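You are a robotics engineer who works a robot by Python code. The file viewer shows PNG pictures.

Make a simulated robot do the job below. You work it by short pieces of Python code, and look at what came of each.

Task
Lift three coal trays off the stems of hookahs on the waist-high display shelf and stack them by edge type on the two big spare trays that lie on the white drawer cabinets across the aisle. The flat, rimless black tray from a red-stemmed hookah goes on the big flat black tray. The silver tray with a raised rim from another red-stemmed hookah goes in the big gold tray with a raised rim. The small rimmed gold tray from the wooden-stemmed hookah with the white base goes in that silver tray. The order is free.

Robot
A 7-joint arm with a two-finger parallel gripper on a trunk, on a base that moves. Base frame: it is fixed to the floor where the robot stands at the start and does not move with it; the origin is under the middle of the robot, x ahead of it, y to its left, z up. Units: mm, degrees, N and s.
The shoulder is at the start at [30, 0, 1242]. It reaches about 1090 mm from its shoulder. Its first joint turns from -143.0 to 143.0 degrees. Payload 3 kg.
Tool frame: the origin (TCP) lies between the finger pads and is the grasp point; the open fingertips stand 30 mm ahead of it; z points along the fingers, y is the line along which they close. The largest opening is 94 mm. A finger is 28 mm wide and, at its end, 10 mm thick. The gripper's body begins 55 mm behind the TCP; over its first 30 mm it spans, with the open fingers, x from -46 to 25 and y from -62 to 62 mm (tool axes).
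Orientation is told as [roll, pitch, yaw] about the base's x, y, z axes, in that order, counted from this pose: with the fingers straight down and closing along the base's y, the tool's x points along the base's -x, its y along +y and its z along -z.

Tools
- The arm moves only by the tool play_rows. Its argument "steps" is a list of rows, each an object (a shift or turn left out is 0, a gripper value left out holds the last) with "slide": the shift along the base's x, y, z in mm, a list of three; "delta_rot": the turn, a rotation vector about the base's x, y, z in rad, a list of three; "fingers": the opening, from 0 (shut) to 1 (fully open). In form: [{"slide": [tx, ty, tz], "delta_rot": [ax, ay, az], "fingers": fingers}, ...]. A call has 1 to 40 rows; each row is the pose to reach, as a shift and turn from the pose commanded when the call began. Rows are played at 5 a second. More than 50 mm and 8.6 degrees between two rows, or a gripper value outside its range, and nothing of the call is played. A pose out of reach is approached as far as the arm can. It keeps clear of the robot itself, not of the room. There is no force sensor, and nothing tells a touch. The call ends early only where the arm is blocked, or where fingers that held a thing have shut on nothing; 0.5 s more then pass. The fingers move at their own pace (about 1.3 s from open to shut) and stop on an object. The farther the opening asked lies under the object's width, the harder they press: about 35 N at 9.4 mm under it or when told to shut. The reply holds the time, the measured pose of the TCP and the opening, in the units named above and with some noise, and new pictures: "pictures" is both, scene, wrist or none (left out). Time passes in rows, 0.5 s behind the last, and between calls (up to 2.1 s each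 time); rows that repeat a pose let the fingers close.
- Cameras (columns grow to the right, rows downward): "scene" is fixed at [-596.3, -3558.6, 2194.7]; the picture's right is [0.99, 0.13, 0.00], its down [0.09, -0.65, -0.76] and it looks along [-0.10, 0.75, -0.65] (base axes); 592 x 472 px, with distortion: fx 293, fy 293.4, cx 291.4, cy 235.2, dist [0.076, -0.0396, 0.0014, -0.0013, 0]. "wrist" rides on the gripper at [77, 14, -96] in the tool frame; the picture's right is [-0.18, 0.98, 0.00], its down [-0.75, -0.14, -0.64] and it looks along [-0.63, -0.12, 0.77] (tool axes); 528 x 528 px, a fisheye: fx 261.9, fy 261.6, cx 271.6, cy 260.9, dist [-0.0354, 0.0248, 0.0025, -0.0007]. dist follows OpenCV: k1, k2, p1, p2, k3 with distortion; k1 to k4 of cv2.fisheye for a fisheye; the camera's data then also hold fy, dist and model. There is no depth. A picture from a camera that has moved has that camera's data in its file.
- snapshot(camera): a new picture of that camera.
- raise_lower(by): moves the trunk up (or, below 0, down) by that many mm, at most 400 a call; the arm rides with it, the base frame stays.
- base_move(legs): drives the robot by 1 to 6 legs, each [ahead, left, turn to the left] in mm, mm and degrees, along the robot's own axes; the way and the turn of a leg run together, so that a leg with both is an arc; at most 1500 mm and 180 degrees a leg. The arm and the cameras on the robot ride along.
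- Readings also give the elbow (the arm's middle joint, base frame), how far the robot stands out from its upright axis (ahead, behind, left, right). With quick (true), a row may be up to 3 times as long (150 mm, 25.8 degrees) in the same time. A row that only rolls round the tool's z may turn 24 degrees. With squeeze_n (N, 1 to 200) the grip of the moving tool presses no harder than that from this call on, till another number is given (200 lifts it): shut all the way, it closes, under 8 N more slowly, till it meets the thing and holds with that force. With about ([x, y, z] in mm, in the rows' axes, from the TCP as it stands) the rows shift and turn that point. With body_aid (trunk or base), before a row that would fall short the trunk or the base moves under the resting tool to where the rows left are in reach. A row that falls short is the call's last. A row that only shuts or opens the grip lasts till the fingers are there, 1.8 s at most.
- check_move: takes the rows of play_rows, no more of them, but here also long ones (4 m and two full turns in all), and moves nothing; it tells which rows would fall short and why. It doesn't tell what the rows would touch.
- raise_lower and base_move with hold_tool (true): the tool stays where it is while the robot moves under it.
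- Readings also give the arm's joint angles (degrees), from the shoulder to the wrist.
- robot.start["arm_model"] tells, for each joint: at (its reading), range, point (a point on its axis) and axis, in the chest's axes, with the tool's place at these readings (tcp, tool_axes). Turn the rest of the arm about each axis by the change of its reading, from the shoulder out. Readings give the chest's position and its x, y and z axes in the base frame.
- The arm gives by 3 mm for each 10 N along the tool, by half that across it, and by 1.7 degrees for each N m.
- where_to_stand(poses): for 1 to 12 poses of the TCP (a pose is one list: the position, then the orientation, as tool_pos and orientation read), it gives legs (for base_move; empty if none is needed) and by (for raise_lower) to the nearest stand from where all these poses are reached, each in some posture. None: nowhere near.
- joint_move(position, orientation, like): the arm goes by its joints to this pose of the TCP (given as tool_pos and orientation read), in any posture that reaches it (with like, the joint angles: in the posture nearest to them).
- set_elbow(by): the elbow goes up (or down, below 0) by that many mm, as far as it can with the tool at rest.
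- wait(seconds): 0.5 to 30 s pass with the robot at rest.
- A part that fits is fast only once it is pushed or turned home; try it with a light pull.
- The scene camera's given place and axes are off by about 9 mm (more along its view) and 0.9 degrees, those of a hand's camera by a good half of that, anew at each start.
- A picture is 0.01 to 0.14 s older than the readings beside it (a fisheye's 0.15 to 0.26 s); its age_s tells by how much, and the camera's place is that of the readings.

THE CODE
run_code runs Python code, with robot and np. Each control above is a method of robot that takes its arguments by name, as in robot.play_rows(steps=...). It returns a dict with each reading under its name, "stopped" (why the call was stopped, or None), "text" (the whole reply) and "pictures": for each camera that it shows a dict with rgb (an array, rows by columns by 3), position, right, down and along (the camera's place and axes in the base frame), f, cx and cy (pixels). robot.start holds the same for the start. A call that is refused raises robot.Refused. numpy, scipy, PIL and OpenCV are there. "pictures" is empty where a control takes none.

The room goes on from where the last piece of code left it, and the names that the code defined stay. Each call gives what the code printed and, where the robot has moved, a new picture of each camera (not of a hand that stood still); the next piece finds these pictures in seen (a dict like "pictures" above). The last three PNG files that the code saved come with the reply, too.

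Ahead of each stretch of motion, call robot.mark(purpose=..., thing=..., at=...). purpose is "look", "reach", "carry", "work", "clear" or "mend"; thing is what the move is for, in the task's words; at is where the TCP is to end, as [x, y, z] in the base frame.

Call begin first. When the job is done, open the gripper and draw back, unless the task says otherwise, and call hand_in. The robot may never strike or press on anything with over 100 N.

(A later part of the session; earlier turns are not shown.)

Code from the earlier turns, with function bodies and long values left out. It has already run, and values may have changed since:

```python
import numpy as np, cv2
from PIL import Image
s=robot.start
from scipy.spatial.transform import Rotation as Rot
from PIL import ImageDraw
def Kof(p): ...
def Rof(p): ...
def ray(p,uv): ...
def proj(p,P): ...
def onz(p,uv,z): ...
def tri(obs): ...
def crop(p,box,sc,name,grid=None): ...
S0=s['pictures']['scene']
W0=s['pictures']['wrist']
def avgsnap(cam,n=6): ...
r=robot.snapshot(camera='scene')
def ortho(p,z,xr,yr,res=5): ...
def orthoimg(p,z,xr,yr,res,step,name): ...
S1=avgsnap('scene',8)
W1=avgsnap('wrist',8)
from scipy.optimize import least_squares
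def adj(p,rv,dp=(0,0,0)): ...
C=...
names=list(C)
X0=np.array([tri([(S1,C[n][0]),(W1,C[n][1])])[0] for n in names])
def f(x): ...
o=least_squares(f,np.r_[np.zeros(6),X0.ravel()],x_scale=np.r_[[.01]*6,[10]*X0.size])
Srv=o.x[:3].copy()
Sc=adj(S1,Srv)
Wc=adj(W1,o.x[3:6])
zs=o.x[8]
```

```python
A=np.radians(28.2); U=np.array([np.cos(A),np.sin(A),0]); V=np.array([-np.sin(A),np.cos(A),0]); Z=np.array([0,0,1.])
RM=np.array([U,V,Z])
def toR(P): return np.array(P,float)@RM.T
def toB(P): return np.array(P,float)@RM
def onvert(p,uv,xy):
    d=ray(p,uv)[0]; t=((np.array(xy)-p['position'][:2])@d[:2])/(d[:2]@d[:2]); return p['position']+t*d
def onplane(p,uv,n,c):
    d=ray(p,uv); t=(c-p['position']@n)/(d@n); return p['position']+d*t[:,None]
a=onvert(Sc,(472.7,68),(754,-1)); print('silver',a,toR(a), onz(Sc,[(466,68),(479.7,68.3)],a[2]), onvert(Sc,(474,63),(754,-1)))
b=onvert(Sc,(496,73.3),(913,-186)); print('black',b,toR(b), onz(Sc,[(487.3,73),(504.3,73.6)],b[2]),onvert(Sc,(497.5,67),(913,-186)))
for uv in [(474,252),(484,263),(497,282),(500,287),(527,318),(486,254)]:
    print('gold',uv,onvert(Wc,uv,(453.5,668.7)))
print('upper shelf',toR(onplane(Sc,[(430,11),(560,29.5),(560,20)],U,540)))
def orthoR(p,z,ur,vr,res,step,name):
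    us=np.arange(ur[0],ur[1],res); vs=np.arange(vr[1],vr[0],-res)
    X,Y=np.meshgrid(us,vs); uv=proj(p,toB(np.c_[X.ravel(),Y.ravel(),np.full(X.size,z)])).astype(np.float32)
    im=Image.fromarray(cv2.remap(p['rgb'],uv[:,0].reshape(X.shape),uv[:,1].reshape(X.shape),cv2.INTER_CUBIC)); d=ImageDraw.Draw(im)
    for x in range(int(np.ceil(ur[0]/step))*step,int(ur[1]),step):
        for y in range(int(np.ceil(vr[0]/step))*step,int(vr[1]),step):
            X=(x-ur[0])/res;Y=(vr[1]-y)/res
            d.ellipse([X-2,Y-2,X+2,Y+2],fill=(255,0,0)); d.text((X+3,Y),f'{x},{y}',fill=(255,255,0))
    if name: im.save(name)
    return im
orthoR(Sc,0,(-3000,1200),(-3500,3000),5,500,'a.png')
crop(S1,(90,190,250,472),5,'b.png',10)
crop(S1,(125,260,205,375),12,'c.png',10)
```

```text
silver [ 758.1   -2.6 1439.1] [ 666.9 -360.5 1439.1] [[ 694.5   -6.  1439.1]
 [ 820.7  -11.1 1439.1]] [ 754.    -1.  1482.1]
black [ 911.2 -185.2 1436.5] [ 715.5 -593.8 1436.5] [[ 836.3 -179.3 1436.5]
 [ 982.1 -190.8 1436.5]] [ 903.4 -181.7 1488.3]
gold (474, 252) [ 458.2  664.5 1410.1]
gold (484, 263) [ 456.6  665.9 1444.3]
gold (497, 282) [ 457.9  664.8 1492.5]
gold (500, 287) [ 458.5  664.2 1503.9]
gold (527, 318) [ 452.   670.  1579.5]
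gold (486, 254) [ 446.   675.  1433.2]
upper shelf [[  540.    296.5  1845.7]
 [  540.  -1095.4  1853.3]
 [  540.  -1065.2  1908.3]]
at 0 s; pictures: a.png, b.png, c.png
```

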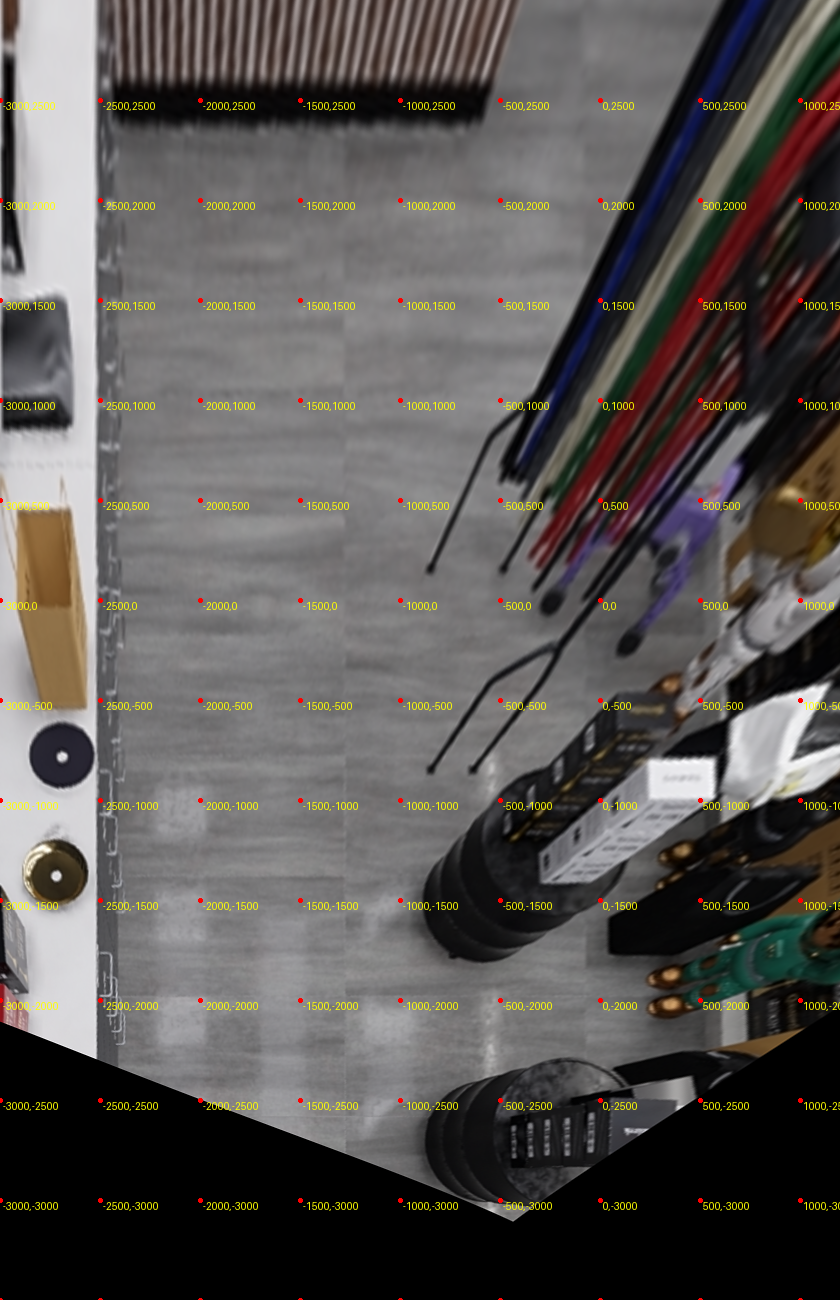

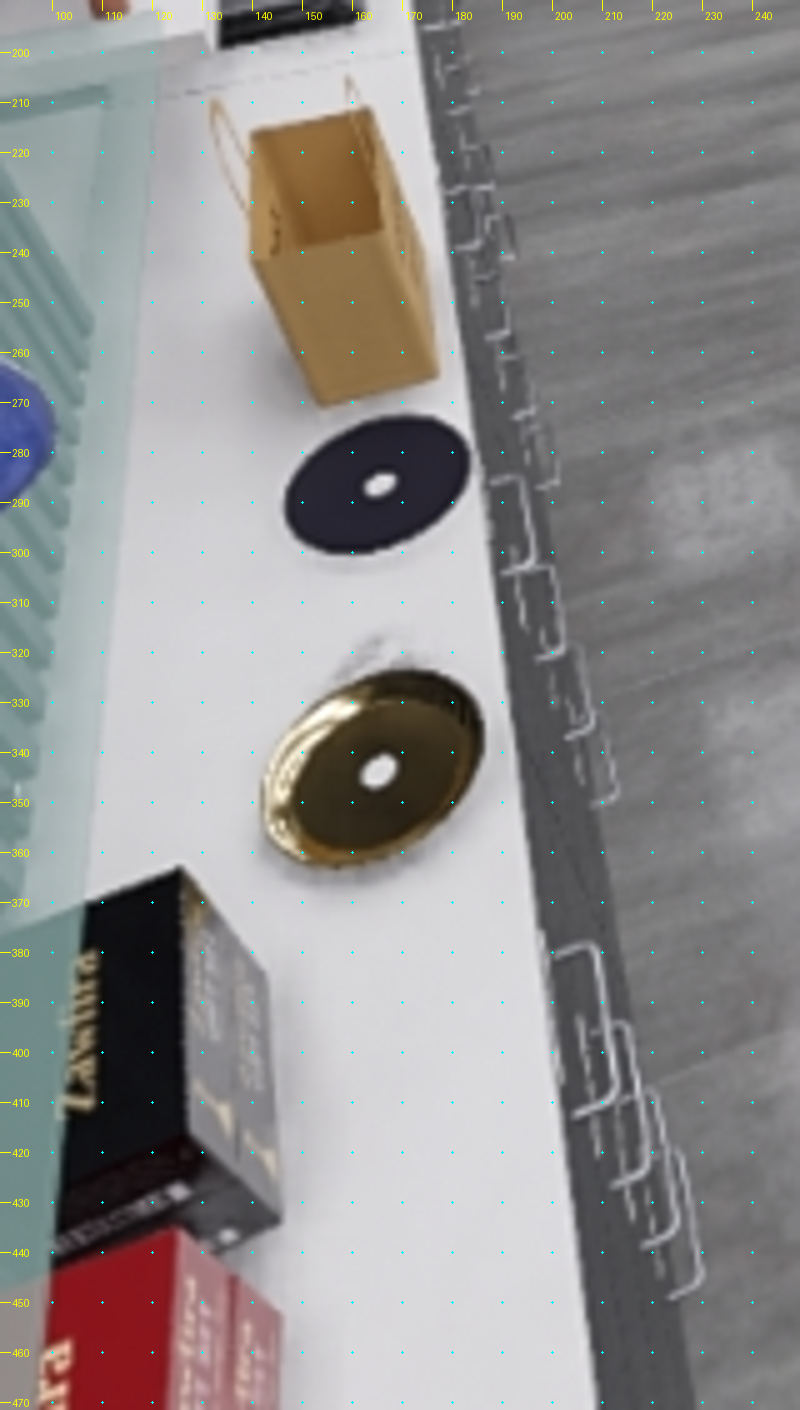

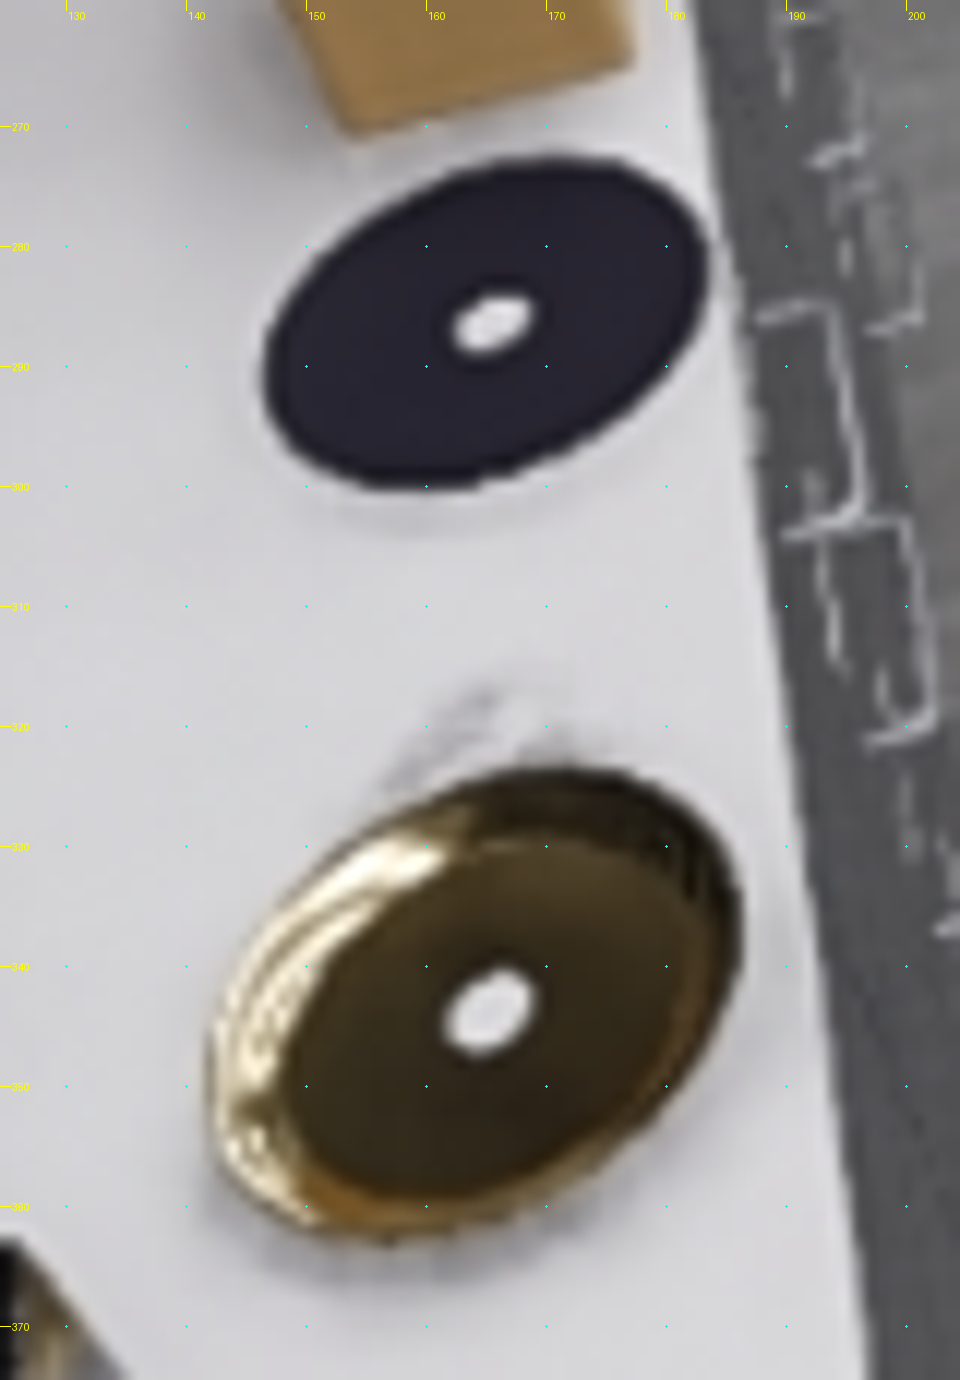

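```python
AM=s['arm_model']; Q0=np.array(AM['at']); QR=np.array(AM['range']); AP=np.array(AM['point']); AX=np.array(AM['axis'])
T0=np.array(AM['tool_axes']).T; TCP0=np.array(AM['tcp'])
def fk(q):
    R=np.eye(3); t=np.zeros(3); pts=[]
    for i in range(7):
        pts.append(R@AP[i]+t)
        Ri=Rot.from_rotvec(AX[i]*np.radians(q[i]-Q0[i])).as_matrix()
        t=t+R@(AP[i]-Ri@AP[i]); R=R@Ri
    return R@TCP0+t,R@T0,np.array(pts)
RD=np.diag([-1.,1,-1])
def o2R(o): return Rot.from_euler('xyz',o,degrees=True).as_matrix()@RD
def R2o(R): return Rot.from_matrix(R@RD.T).as_euler('xyz',degrees=True)
def toolR(az,tilt,roll=0):
    # az: room azimuth of fingers, tilt: degrees below horizontal; roll 0: tool y up (camera at left)
    a=np.radians(az)+A; t=np.radians(tilt)
    h=np.array([np.cos(a),np.sin(a),0]); z=h*np.cos(t)-Z*np.sin(t); y=h*np.sin(t)+Z*np.cos(t); x=np.cross(y,z)
    return np.c_[x,y,z]@Rot.from_euler('z',roll,degrees=True).as_matrix()
def ik(P,R,cp,cR,q0):
    Pc=cR.T@(P-cp); Rc=cR.T@R
    def f(q):
        p,r,_=fk(q); return np.r_[p-Pc,300*Rot.from_matrix(r@Rc.T).as_rotvec(),0.02*(q-q0)*np.linalg.norm(AX,axis=1)*[1,1,1,1,.3,.3,.3],0.05*q[2]]
    o=least_squares(f,np.clip(q0,QR[:,0]+.1,QR[:,1]-.1),bounds=(QR[:,0],QR[:,1]))
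    return o.x,np.linalg.norm(o.fun[:6]),fk(o.x)[2]@cR.T+cp
print(fk(np.zeros(7)))
cp=np.array(s['chest position']); cR=np.array(s['chest axes']).T
for nm,P,R in [('silver45',toB([585,-345,1460]),toolR(-10,45)),('silver0',toB([585,-345,1440]),toolR(-10,0)),('pre',toB([440,-300,1460]),toolR(-20,10)),('black',toB([633,-564,1437]),toolR(-20,0)),('gold',toB([660,390,1450]),toolR(-10,45))]:
  for dz in [0,-150,-300]:
    for q0 in [[0,15,0,15,0,0,90],[0,15,0,15,0,-10,-90]]:
        q,e,pts=ik(P,R,cp+[0,0,dz],cR,np.array(q0,float)); print(nm,dz,q,round(e,1),toR(pts[3]),toR(pts[5]))
print(onvert(Sc,(458,113),(620,-520)))
print(tri([(Sc,(446,138)),(Wc,(108,245))]),tri([(Sc,(458,114)),(Wc,(85,275))]))
```

```text
(array([241.2,  -2.6, 909.8]), array([[ 1.,  0., -0.],
       [-0.,  1., -0.],
       [ 0.,  0.,  1.]]), array([[ 28.9,  -2.6, -84.1],
       [ 36.7,  -3.1, 137. ],
       [ 36.6,  -1.3, 273.3],
       [132.7,  -1.8, 517.1],
       [132.6,  -2. , 585.4],
       [241.4,  -2.2, 714.8],
       [241.4,  -2.4, 774.8]]))
silver45 0 [11.1 13.1  1.9 12.8 25.  17.5 48.7] 0.0 [ 268.3 -228.5 1696. ] [ 449.2 -321.  1597.8]
silver45 0 [  -9.4   12.4   18.    25.3  164.     0.3 -115.9] 0.0 [ 252.1 -239.3 1671.2] [ 449.2 -321.1 1597.9]
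silver45 -150 [ 9.6 11.3  1.6  5.8 18.6 27.6 64. ] 0.0 [ 256.5 -205.7 1575.3] [ 449.1 -321.  1597.8]
silver45 -150 [ -22.3   11.2   20.7   14.9  164.   -12.8 -115.5] 0.1 [ 273.2 -198.8 1526.8] [ 449.1 -321.  1597.8]
silver45 -300 [ 5.4 11.9  3.2 -3.3 16.2 37.  73.7] 47.8 [ 268.  -203.9 1415.6] [ 415.4 -294.5 1560.5]
silver45 -300 [ -21.4    9.3   16.4   12.1  164.   -16.5 -110.3] 61.5 [ 261.7 -172.4 1420.7] [ 409.3 -278.8 1554.2]
silver0 0 [  3.5  16.9   0.2  18.9 -34.3 -13.9 116.7] 0.0 [ 335.6 -203.9 1630. ] [ 393.  -311.1 1439.9]
silver0 0 [   0.    35.5    2.2  -12.  -141.3  -12.5 -121.1] 0.0 [ 322.1 -190.2 1263.1] [ 393.  -311.2 1439.9]
silver0 -150 [  1.5  11.5  -0.1  18.6 -47.6  -9.  134.5] 0.0 [ 290.7 -160.2 1572.9] [ 393.  -311.1 1439.9]
silver0 -150 [  47.3    7.3  -36.    11.   -34.8   -7.5 -172. ] 40.5 [ 297.1 -125.1 1474.4] [ 407.4 -322.  1477.6]
silver0 -300 [ -3.    8.7   0.7  16.5 -83.5  -5.3 172. ] 0.0 [ 262.5 -128.3 1462. ] [ 393.  -311.2 1439.9]
silver0 -300 [  27.6    8.2  -20.4   13.7  -60.8   -7.9 -172. ] 0.1 [ 289.1 -112.5 1415. ] [ 393.  -311.2 1440. ]
pre 0 [  8.   11.9   0.9  28.6 -21.7 -17.   99.4] 0.0 [ 271.4 -199.7 1716.4] [ 259.5 -234.3 1493.8]
pre 0 [  27.3    5.9  -36.    24.2  -29.6  -12.5 -172. ] 111.8 [ 312.1  -16.  1636.3] [ 308.4 -237.7 1594.7]
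pre -150 [  3.7   4.    1.   26.4 -35.5  -6.8 119.7] 0.0 [ 176.8 -113.8 1665.7] [ 259.5 -234.3 1493.7]
pre -150 [  34.2    1.4  -36.    23.7  -30.8  -15.5 -172. ] 31.0 [ 289.2  -10.6 1517.8] [ 269.3 -235.3 1523.1]
pre -300 [ -6.1   0.1   1.6  25.  -85.4  -0.5 172. ] 0.1 [ 120.6  -63.5 1543. ] [ 259.5 -234.3 1493.7]
pre -300 [  23.2    1.   -19.3   22.9  -63.5  -10.9 -172. ] 0.0 [ 222.4  -11.9 1485.3] [ 259.5 -234.4 1493.8]
black 0 [ 21.2  25.5  -7.5   3.6 -78.9  -4.4 172. ] 31.6 [ 331.5 -268.  1455.8] [ 431.9 -469.1 1436.2]
black 0 [  21.7   27.    -7.8    1.9  -95.2   -4.2 -172. ] 33.3 [ 329.3 -267.4 1425.7] [ 431.3 -468.  1442.8]
black -150 [ 18.1  19.9  -5.9   7.1 -76.8  -4.4 172. ] 52.0 [ 327.  -251.8 1420.4] [ 424.2 -455.3 1412.3]
black -150 [  20.4   22.    -6.9    4.6 -102.3   -4.6 -161.4] 41.4 [ 328.5 -264.2 1377.4] [ 426.6 -461.1 1427.8]
black -300 [ 13.   15.7  -3.3   8.9 -79.   -3.7 172. ] 103.9 [ 310.  -221.6 1351.6] [ 406.8 -424.9 1364.7]
black -300 [  18.8   18.2   -5.7    5.9 -117.6   -5.  -144.2] 80.8 [ 315.2 -249.8 1302.4] [ 408.3 -430.6 1400.4]
gold 0 [-65.7  22.    2.8   8.6 138.8 -15.4 -29.5] 41.4 [ 351.8  209.  1529.5] [ 491.1  380.2 1576.3]
gold 0 [-65.7  22.    2.8   8.6 138.8 -15.4 -29.5] 41.4 [ 351.8  209.  1529.5] [ 491.1  380.2 1576.3]
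gold -150 [-65.   17.6  -5.4  -2.7 -30.   33.1 129.6] 75.5 [ 290.9  244.  1463.6] [ 465.7  357.3 1550.3]
gold -150 [-64.1  17.9   1.6   9.1 143.3 -17.1 -36.6] 77.1 [ 333.7  195.  1461.1] [ 464.7  355.7 1550.3]
gold -300 [-63.6  14.1  -5.7  -2.8 -28.   34.1 124.5] 134.6 [ 268.5  220.  1375.7] [ 427.4  322.7 1498.6]
gold -300 [-62.3  14.3   0.6   9.4 146.8 -17.7 -42.5] 135.9 [ 307.8  173.6 1375.8] [ 426.7  320.8 1498.8]
[ 582.  -505.3 1174.3]
(array([ 579.7, -468.5,  922.8]), [1.2127746398050003, 2.3045978337689985]) (array([ 588.5, -466.5, 1143. ]), [1.943490482112381, 3.970630804544998])
at 0 s; pictures: none, as the robot has not moved
```

```python
from scipy.spatial.transform import Slerp
last=dict(s)
def upd(r,show=True):
    global last
    last=r
    if show:
        print('stopped:',r.get('stopped'),'| t',r['time_s'],'| tcp room',toR(r['tool_pos']),'ori',r['orientation'],'w',r['width'],'\n q',r['joint angles'],'elbow room',toR(r['elbow']),'base',r['robot x, y, heading'],'trunk',r['trunk travel left (down, up)'],'out',r['stands out'])
    return r
def cur(): return np.array(last['tool_pos'],float),o2R(last['orientation'])
def mkrows(wps,w0=None,vmax=40,amax=7,ease=True,nmin=2,start=None):
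    # wps: list of (P,R,width or None); piecewise path, smooth timing
    P0,R0=start if start else cur()
    w0=last['width'] if w0 is None else w0
    Ps=[P0]+[np.array(w[0],float) for w in wps]; Rs=[R0]+[w[1] for w in wps]
    usew=any(w[2] is not None for w in wps); Ws=[w0]
    for w in wps: Ws.append(Ws[-1] if w[2] is None else w[2])
    L=[0]
    for i in range(len(wps)):
        L.append(L[-1]+max(np.linalg.norm(Ps[i+1]-Ps[i])/vmax,np.degrees(Rot.from_matrix(Rs[i+1]@Rs[i].T).magnitude())/amax,1e-3))
    L=np.array(L); T=L[-1]
    ramp=2.0 if ease else 0.0
    n=max(nmin,int(np.ceil(T+ramp)))
    tt=(np.arange(n)+.5); v=np.minimum(1,np.minimum(tt,n-tt)/ramp) if ease else np.ones(n)
    ss=np.minimum(np.cumsum(v)/v.sum()*T,T)
    sl=Slerp(L,Rot.from_matrix(Rs)); Ps=np.array(Ps); rows=[]
    for x in ss:
        P=np.array([np.interp(x,L,Ps[:,k]) for k in range(3)]); R=sl(x).as_matrix()
        row={'slide':(P-P0).round(2).tolist(),'delta_rot':Rot.from_matrix(R@R0.T).as_rotvec().round(5).tolist()}
        if usew: row['fingers']=float(np.clip(np.interp(x,L,Ws)/94.,0,1))
        rows.append(row)
    return rows
def play(rows,**k): return upd(robot.play_rows(steps=rows,**k))
P1=toB([503,-284,1415]); R1=toolR(-25,15)
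rows=mkrows([(P1,R1,70)],vmax=40,amax=6.5); print(len(rows))
print(robot.check_move(steps=rows)['text'])
```

```text
19
would fall short: row 15, 16, 17, 18, 19 (row 15: joint 4 at its end (1 is at the shoulder); short by 30.0 mm and 7.0 degrees; the last pose is in reach with the trunk moved by -50.0 mm; with body_aid the robot looks for a place from which the rows are in reach)
at 0 s; pictures: scene, wrist
```

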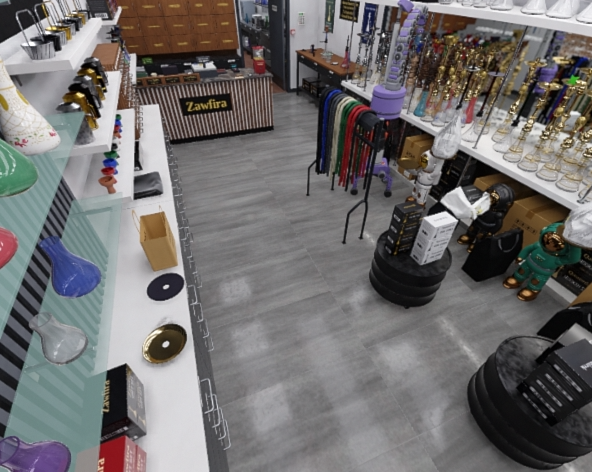

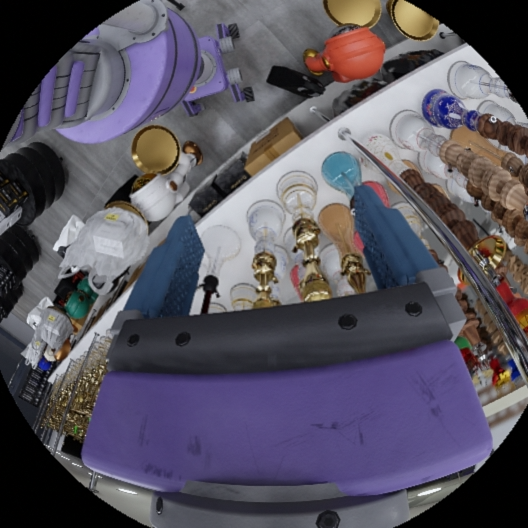

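```python
LL=68.2
def Ry(a): c,s_=np.cos(a),np.sin(a); return np.array([[c,0,s_],[0,1,0],[-s_,0,c]])
def Rx(a): c,s_=np.cos(a),np.sin(a); return np.array([[1,0,0],[0,c,-s_],[0,s_,c]])
def Rz(a): c,s_=np.cos(a),np.sin(a); return np.array([[c,-s_,0],[s_,c,0],[0,0,1]])
def fk(q):
    a=np.radians(q); p=np.array([28.9,-2.6,-84.1]); R=Rz(-a[0]); pts=[p]
    p=p+R[:,2]*85
    for M in [Ry(a[1])]*3+[Rx(a[2])]*2+[Ry(a[3])]*4:
        pts.append(p); R=R@M; p=p+R[:,2]*LL
    R=R@Rz(a[4]); p=p+R[:,2]*61
    for l in [LL,LL,195]:
        pts.append(p); R=R@Ry(a[5]); p=p+R[:,2]*l
    return p,R@Rz(a[6]),np.array(pts)
print(fk(Q0)[0],TCP0,np.degrees(Rot.from_matrix(fk(Q0)[1]@T0.T).as_rotvec()),fk(Q0)[2][9])
for nm,P,R in [('P1',P1,R1),('silver45',toB([590,-325,1460]),toolR(-25,45)),('silver45up',toB([590,-325,1550]),toolR(-25,45)),('silver20',toB([590,-325,1445]),toolR(-25,20)),('black',toB([633,-564,1437]),toolR(-25,0)),('gold',toB([660,390,1450]),toolR(-10,45))]:
  for dz in [0,-100,-200,-300]:
    for q0 in [[0,15,0,15,0,0,90]]:
        q,e,pts=ik(P,R,cp+[0,0,dz],cR,np.array(q0,float)); print(nm,dz,q,round(e,1),toR(pts[9]),pts[:,2].max().round())
```

```text
[231.6 311.9 295.6] [231.3 311.1 296.3] [-0.1  0.1 -0. ] [103.7 126.1 503. ]
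P1 0 [  6.3   3.4   2.9  37.  -11.2 -17.1  88.7] 12.2 [ 203.4 -151.9 1682.4] 1718.0
P1 -100 [  5.5  -0.5   0.7  35.  -14.5 -11.4  98.6] 0.0 [ 158.4 -104.8 1634.2] 1650.0
P1 -200 [  4.2  -2.3   2.6  31.  -24.8  -4.2 107.7] 0.0 [ 118.2  -90.3 1572.5] 1572.0
P1 -300 [ 1.8 -2.5  3.2 25.8 13.9  3.3 69.2] 0.0 [  99.6  -82.5 1502.6] 1503.0
silver45 0 [ 1.7  6.9  0.8 23.3  7.8  7.2 77.9] 0.0 [ 263.2 -155.7 1727.2] 1728.0
silver45 -100 [ 1.8  6.4  0.5 18.8  4.9 13.7 81.9] 0.0 [ 245.2 -143.7 1663.8] 1664.0
silver45 -200 [ 1.8  7.6  0.4 12.1  3.7 21.3 84.1] 0.0 [ 244.6 -142.8 1587.1] 1628.0
silver45 -300 [ 2.1 15.   0.3 -4.4  4.  35.8 86.9] 1.6 [ 299.4 -175.7 1461.8] 1607.0
silver45up 0 [ 1.8  6.3  0.5 19.3  5.1 13.  81.6] 0.0 [ 246.4 -144.5 1760.7] 1761.0
silver45up -100 [ 1.8  7.3  0.4 13.   3.8 20.4 83.9] 0.0 [ 243.6 -142.2 1685.5] 1721.0
silver45up -200 [ 2.1 12.6  0.3  0.1  3.8 32.3 86.2] 0.1 [ 280.9 -164.3 1578.5] 1703.0
silver45up -300 [ 2.1 13.6  0.3 -4.4  4.  35.1 87.2] 57.1 [ 274.5 -161.  1483.1] 1638.0
silver20 0 [  3.1   6.1   0.6  30.6 -11.6 -10.3  96.8] 0.0 [ 254.8 -155.3 1690.2] 1714.0
silver20 -100 [  2.    3.9   1.9  27.5 -21.3  -4.  105.5] 0.0 [ 217.8 -139.3 1638.5] 1643.0
silver20 -200 [ 0.3  3.1  2.7 23.1 14.8  3.  69. ] 0.0 [ 195.2 -128.6 1574.6] 1575.0
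silver20 -300 [ 2.   3.9  0.8 17.1  9.2 10.1 78.7] 0.0 [ 195.  -119.  1501.5] 1524.0
black 0 [ 20.   17.2   2.1  19.9 -37.7 -15.6 115.2] 0.0 [ 290.1 -334.7 1570.6] 1597.0
black -100 [ 19.7  15.    2.1  18.  -48.2 -11.9 129. ] 0.0 [ 275.4 -315.9 1528. ] 1539.0
black -200 [ 19.7  14.1   1.8  14.4 -72.4  -8.8 157.7] 0.0 [ 266.3 -302.2 1470.7] 1471.0
black -300 [17.4 15.2  2.9  7.8 60.9  9.5 28.1] 0.0 [ 269.3 -302.  1392.2] 1437.0
gold 0 [-61.4  17.4  -7.7   8.7 -29.7  22.7 153. ] 0.0 [ 321.7  273.6 1638.2] 1642.0
gold -100 [-65.2  19.8  -4.9   0.3 -31.3  30.2 138.2] 0.1 [ 328.5  279.6 1547.3] 1613.0
gold -200 [-70.3  20.3  -2.1  -4.1 -34.9  33.2 127.9] 36.5 [ 314.8  277.8 1466.2] 1578.0
gold -300 [-70.2  18.2  -2.2  -3.9 -34.9  32.8 124.7] 85.1 [ 291.8  256.4 1404.7] 1531.0
at 0 s; pictures: none, as the robot has not moved
```

```python
robot.mark(purpose='reach',thing='silver tray with a raised rim',at=P1.tolist())
upd(robot.raise_lower(by=-140))
rows=mkrows([(P1,R1,70)],vmax=40,amax=6.5)
c=robot.check_move(steps=rows); print(c)
if 'short' not in c['text'] or 'no row' in c['text']:
    play(rows)
    W2=avgsnap('wrist',4); crop(W2,(100,0,460,330),4,'a.png',20)
```

```text
stopped: None | t 2.3 | tcp room [ 357.2  169.3 1481.2] ori [-0.1, 0.1, -0.1] w 94.2 
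 q [-53.1, 2.3, -1.8, 14.3, 4.1, 38.6, 55.3] elbow room [ 151.9   64.3 1689.6] base [1.3, -2.0, -0.1] trunk [-194.0, 196.0] out [301.0, 294.0, 388.0, 266.0]
{'stopped': None, 'text': 'every row is in reach', 'every row is in reach': '', 'pictures': {}}
stopped: None | t 7.2 | tcp room [ 500.  -283.9 1414. ] ori [75.0, -0.2, -86.9] w 71.3 
 q [3.7, -1.7, 8.4, 33.7, -1.3, -7.8, 73.6] elbow room [ 114.  -127.9 1603.4] base [1.3, -2.0, -0.1] trunk [-194.0, 196.0] out [617.0, 293.0, 271.0, 266.0]
at 7 s; pictures: scene, wrist, a.png
```

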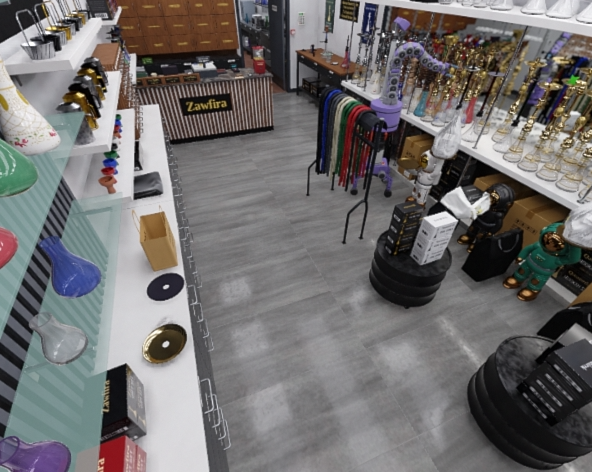

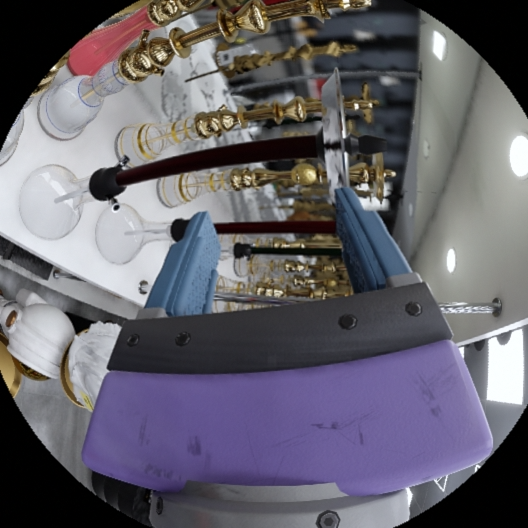

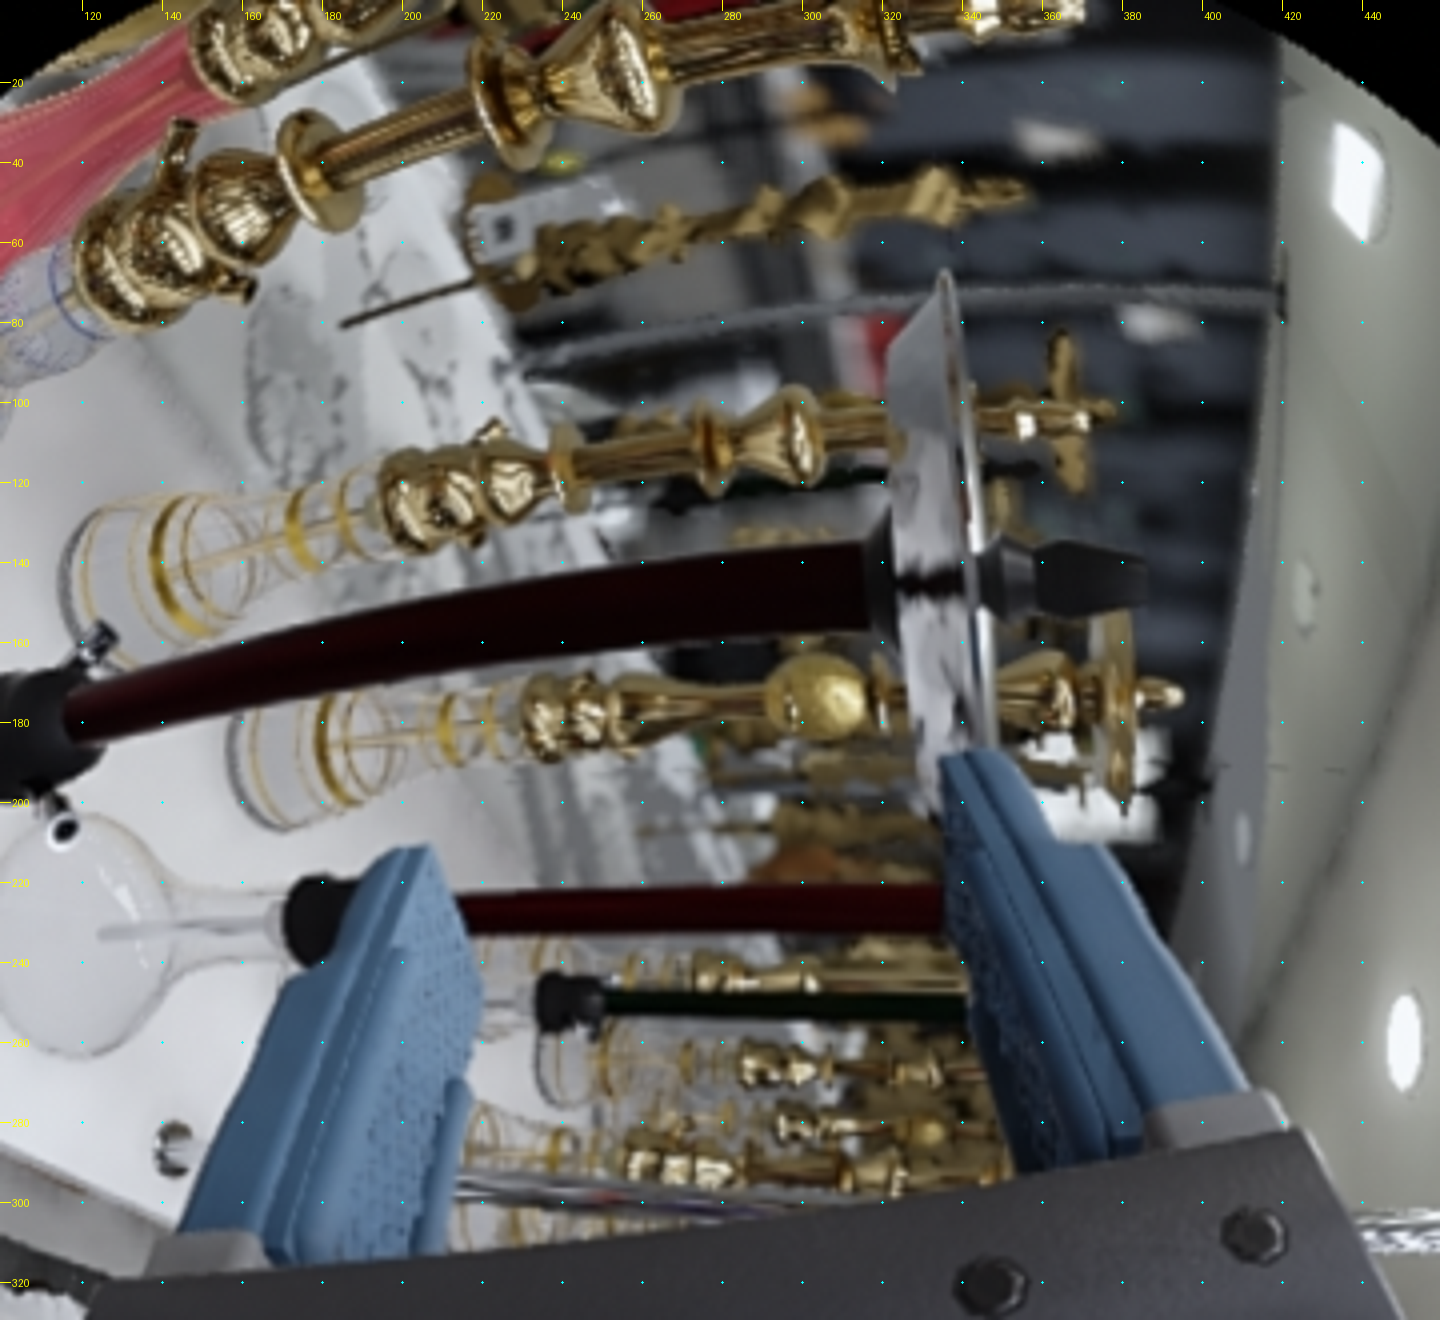

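```python
def elev(p,C,wr,zr,res,name,step=10):
    # picture on the vertical plane through C facing the camera
    C=np.array(C,float); d=C-p['position']; d[2]=0; d/=np.linalg.norm(d); rt=np.cross(d,Z)
    ws=np.arange(wr[0],wr[1],res); zz=np.arange(zr[1],zr[0],-res); X,Y=np.meshgrid(ws,zz)
    P=np.r_[C[:2],0]+X.ravel()[:,None]*rt+Y.ravel()[:,None]*Z
    uv=proj(p,P).astype(np.float32)
    im=Image.fromarray(cv2.remap(p['rgb'],uv[:,0].reshape(X.shape),uv[:,1].reshape(X.shape),cv2.INTER_CUBIC)); dr=ImageDraw.Draw(im)
    for x in range(int(np.ceil(wr[0]/step))*step,int(wr[1]),step):
        dr.text(((x-wr[0])/res,2),str(x),fill=(255,255,0))
        for y in range(int(np.ceil(zr[0]/step))*step,int(zr[1]),step):
            a=(x-wr[0])/res;b=(zr[1]-y)/res; dr.ellipse([a-1,b-1,a+1,b+1],fill=(0,255,255))
    for y in range(int(np.ceil(zr[0]/step))*step,int(zr[1]),step): dr.text((2,(zr[1]-y)/res-5),str(y),fill=(255,255,0))
    if name: im.save(name)
    return im
print(W2['position'],toR(W2['position']))
X,res=tri([(W1,(221,242)),(W2,(50,202))]); print(X,toR(X),res)
print(toR(onz(W2,[(50,202),(118,232),(143,287)],815)))
print(tri([(Sc,(473.9,147.2)),(W2,(143,287))]))
crop(W2,(10,140,200,310),7,'b.png',10)
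crop(W1,(180,190,300,320),9,'c.png',10)
elev(W2,[755,-1,1437],(-90,90),(1400,1510),0.125,'a.png')
```

```text
[ 482.6   57.9 1453. ] [ 452.7 -177.  1453. ]
[767.9  -9.1 793.7] [ 672.5 -370.9  793.7] [0.10883391983948949, 0.18489803622306847]
[[ 664.9 -364.7  815. ]
 [ 710.5 -602.7  815. ]
 [ 600.5 -775.5  815. ]]
(array([ 898. , -404.6,  806. ]), [0.3593118334477147, 0.8458002296936313])
at 7 s; pictures: b.png, c.png, a.png
```

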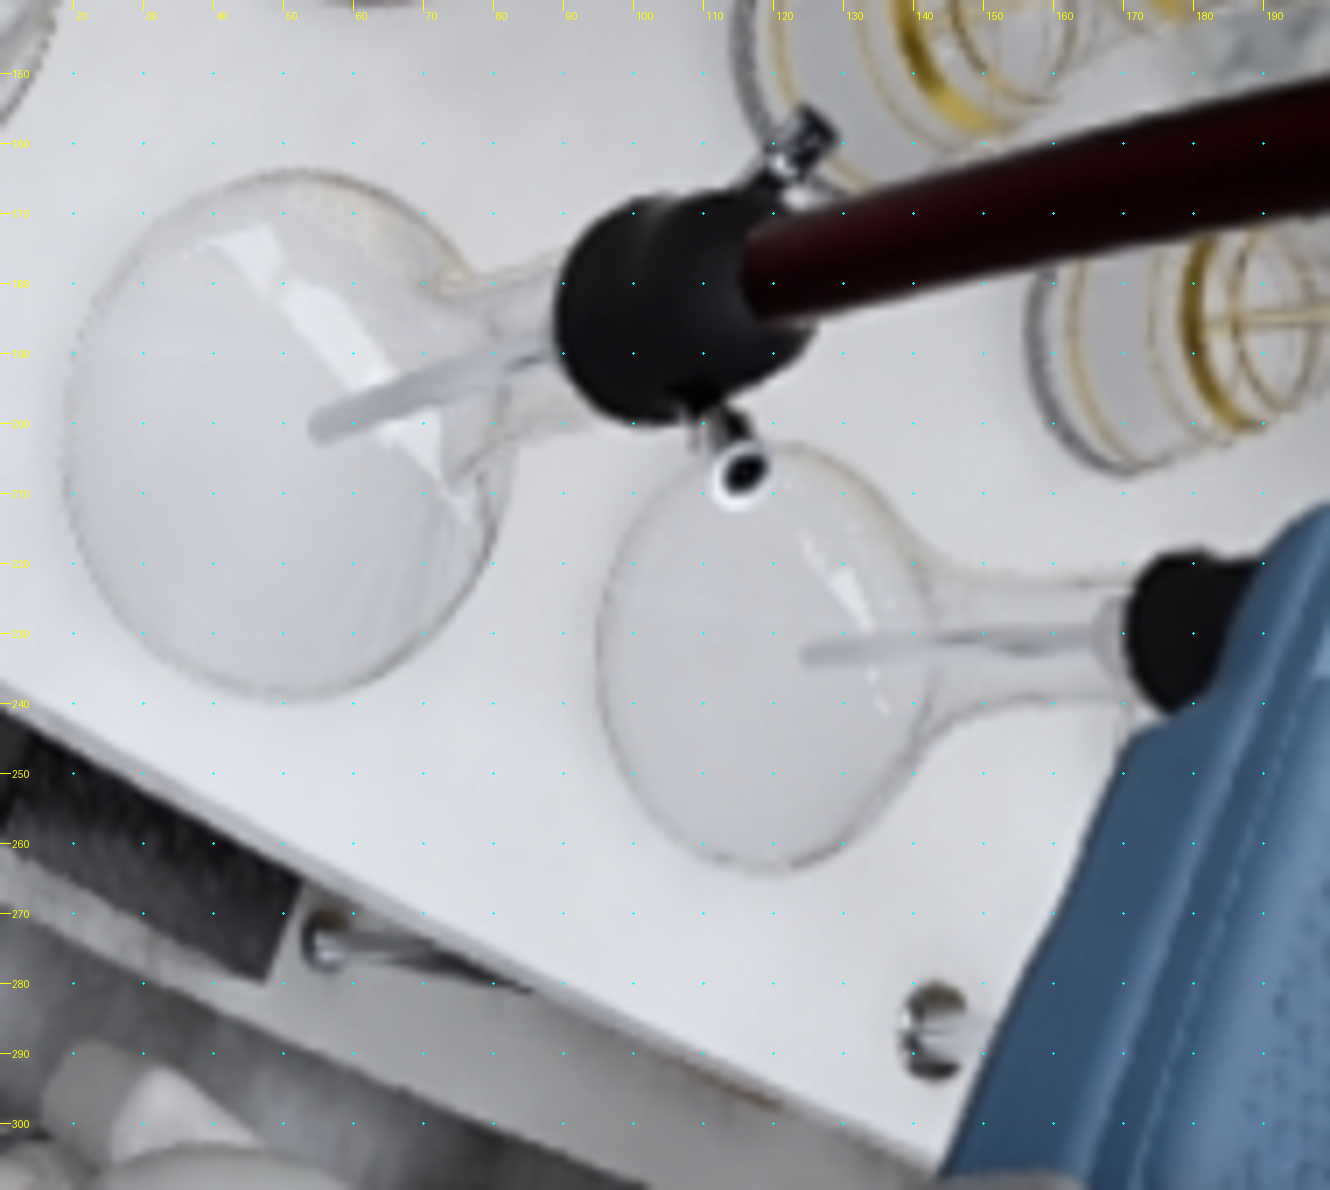

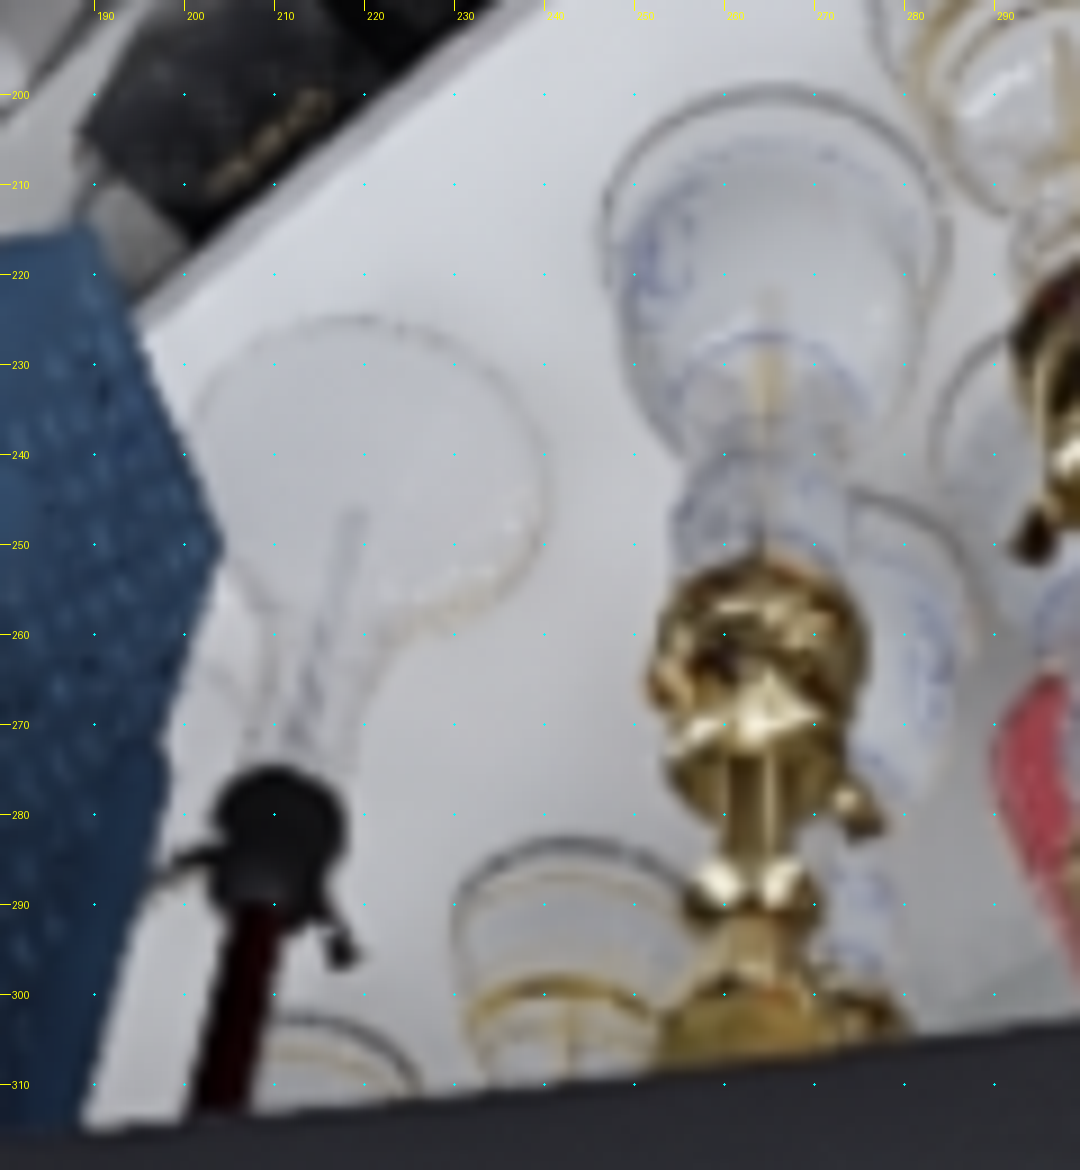

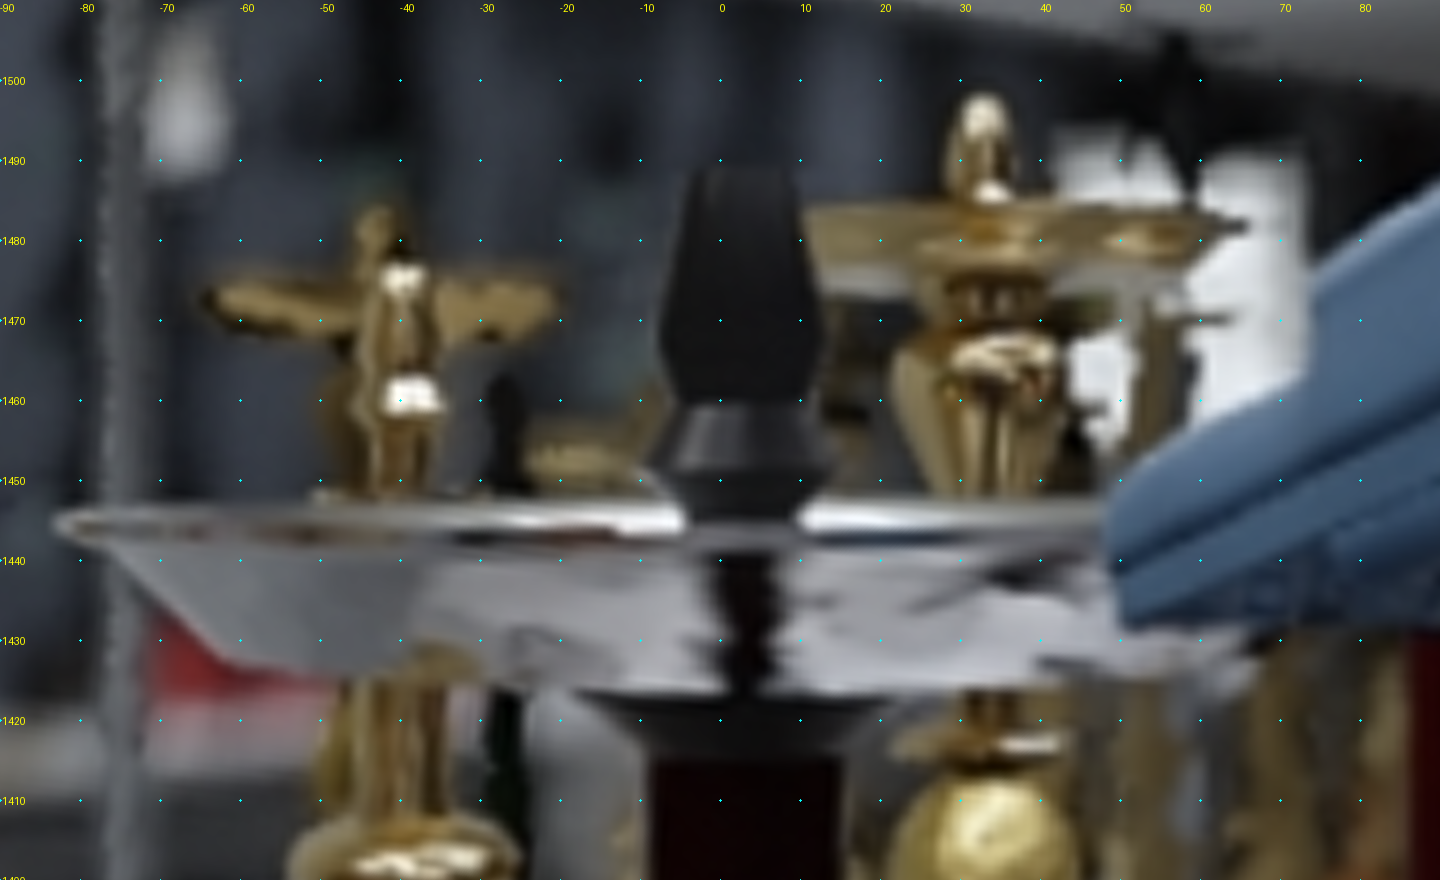

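```python
for a,b in [((217.3,294.5),(124,159)),((218.8,246.7),(55.5,200.3)),((210.3,281.5),(102.3,183.8))]:
    X,res=tri([(W1,a),(W2,b)]); print(X,toR(X),res)
def camtool(p,r):
    P=np.array(r['tool_pos']);R=o2R(r['orientation']); q=dict(p)
    q['position']=R.T@(p['position']-P)
    for k in ['right','down','along']: q[k]=R.T@p[k]
    return q
r2=last
ct=camtool(W2,r2); print({k:np.round(ct[k],4).tolist() for k in ['position','right','down','along']})
ct0=camtool(W1,s); print({k:np.round(ct0[k],4).tolist() for k in ['position','right','down','along']})
crop(W2,(130,200,240,325),9,'a.png',10)
crop(W2,(320,175,430,300),9,'b.png',10)
im=Image.new('RGB',(1600,900)); im.paste(crop(W1,(115,205,215,317),8,None,10),(0,0)); im.paste(crop(W1,(345,175,445,287),8,None,10),(800,0)); im.save('c.png')
```

```text
[ 791.    17.7 1095. ] [ 705.5 -358.2 1095. ] [1.1057133538746067, 2.27573844698885]
[764.4 -10.2 834.2] [ 668.9 -370.2  834.2] [0.26402252850007374, 0.48516512399585937]
[ 764.1   -8.3 1048.4] [ 669.4 -368.4 1048.4] [0.5680112509176398, 1.1478856047171488]
{'position': [76.5444, 15.1062, -95.3406], 'right': [-0.1848, 0.9827, 0.0], 'down': [-0.753, -0.1417, -0.6426], 'along': [-0.6316, -0.1188, 0.7662]}
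{'position': [75.8912, 13.9014, -95.3921], 'right': [-0.1837, 0.9829, -0.0024], 'down': [-0.7533, -0.1424, -0.6422], 'along': [-0.6316, -0.1163, 0.7666]}
at 7 s; pictures: a.png, b.png, c.png
```

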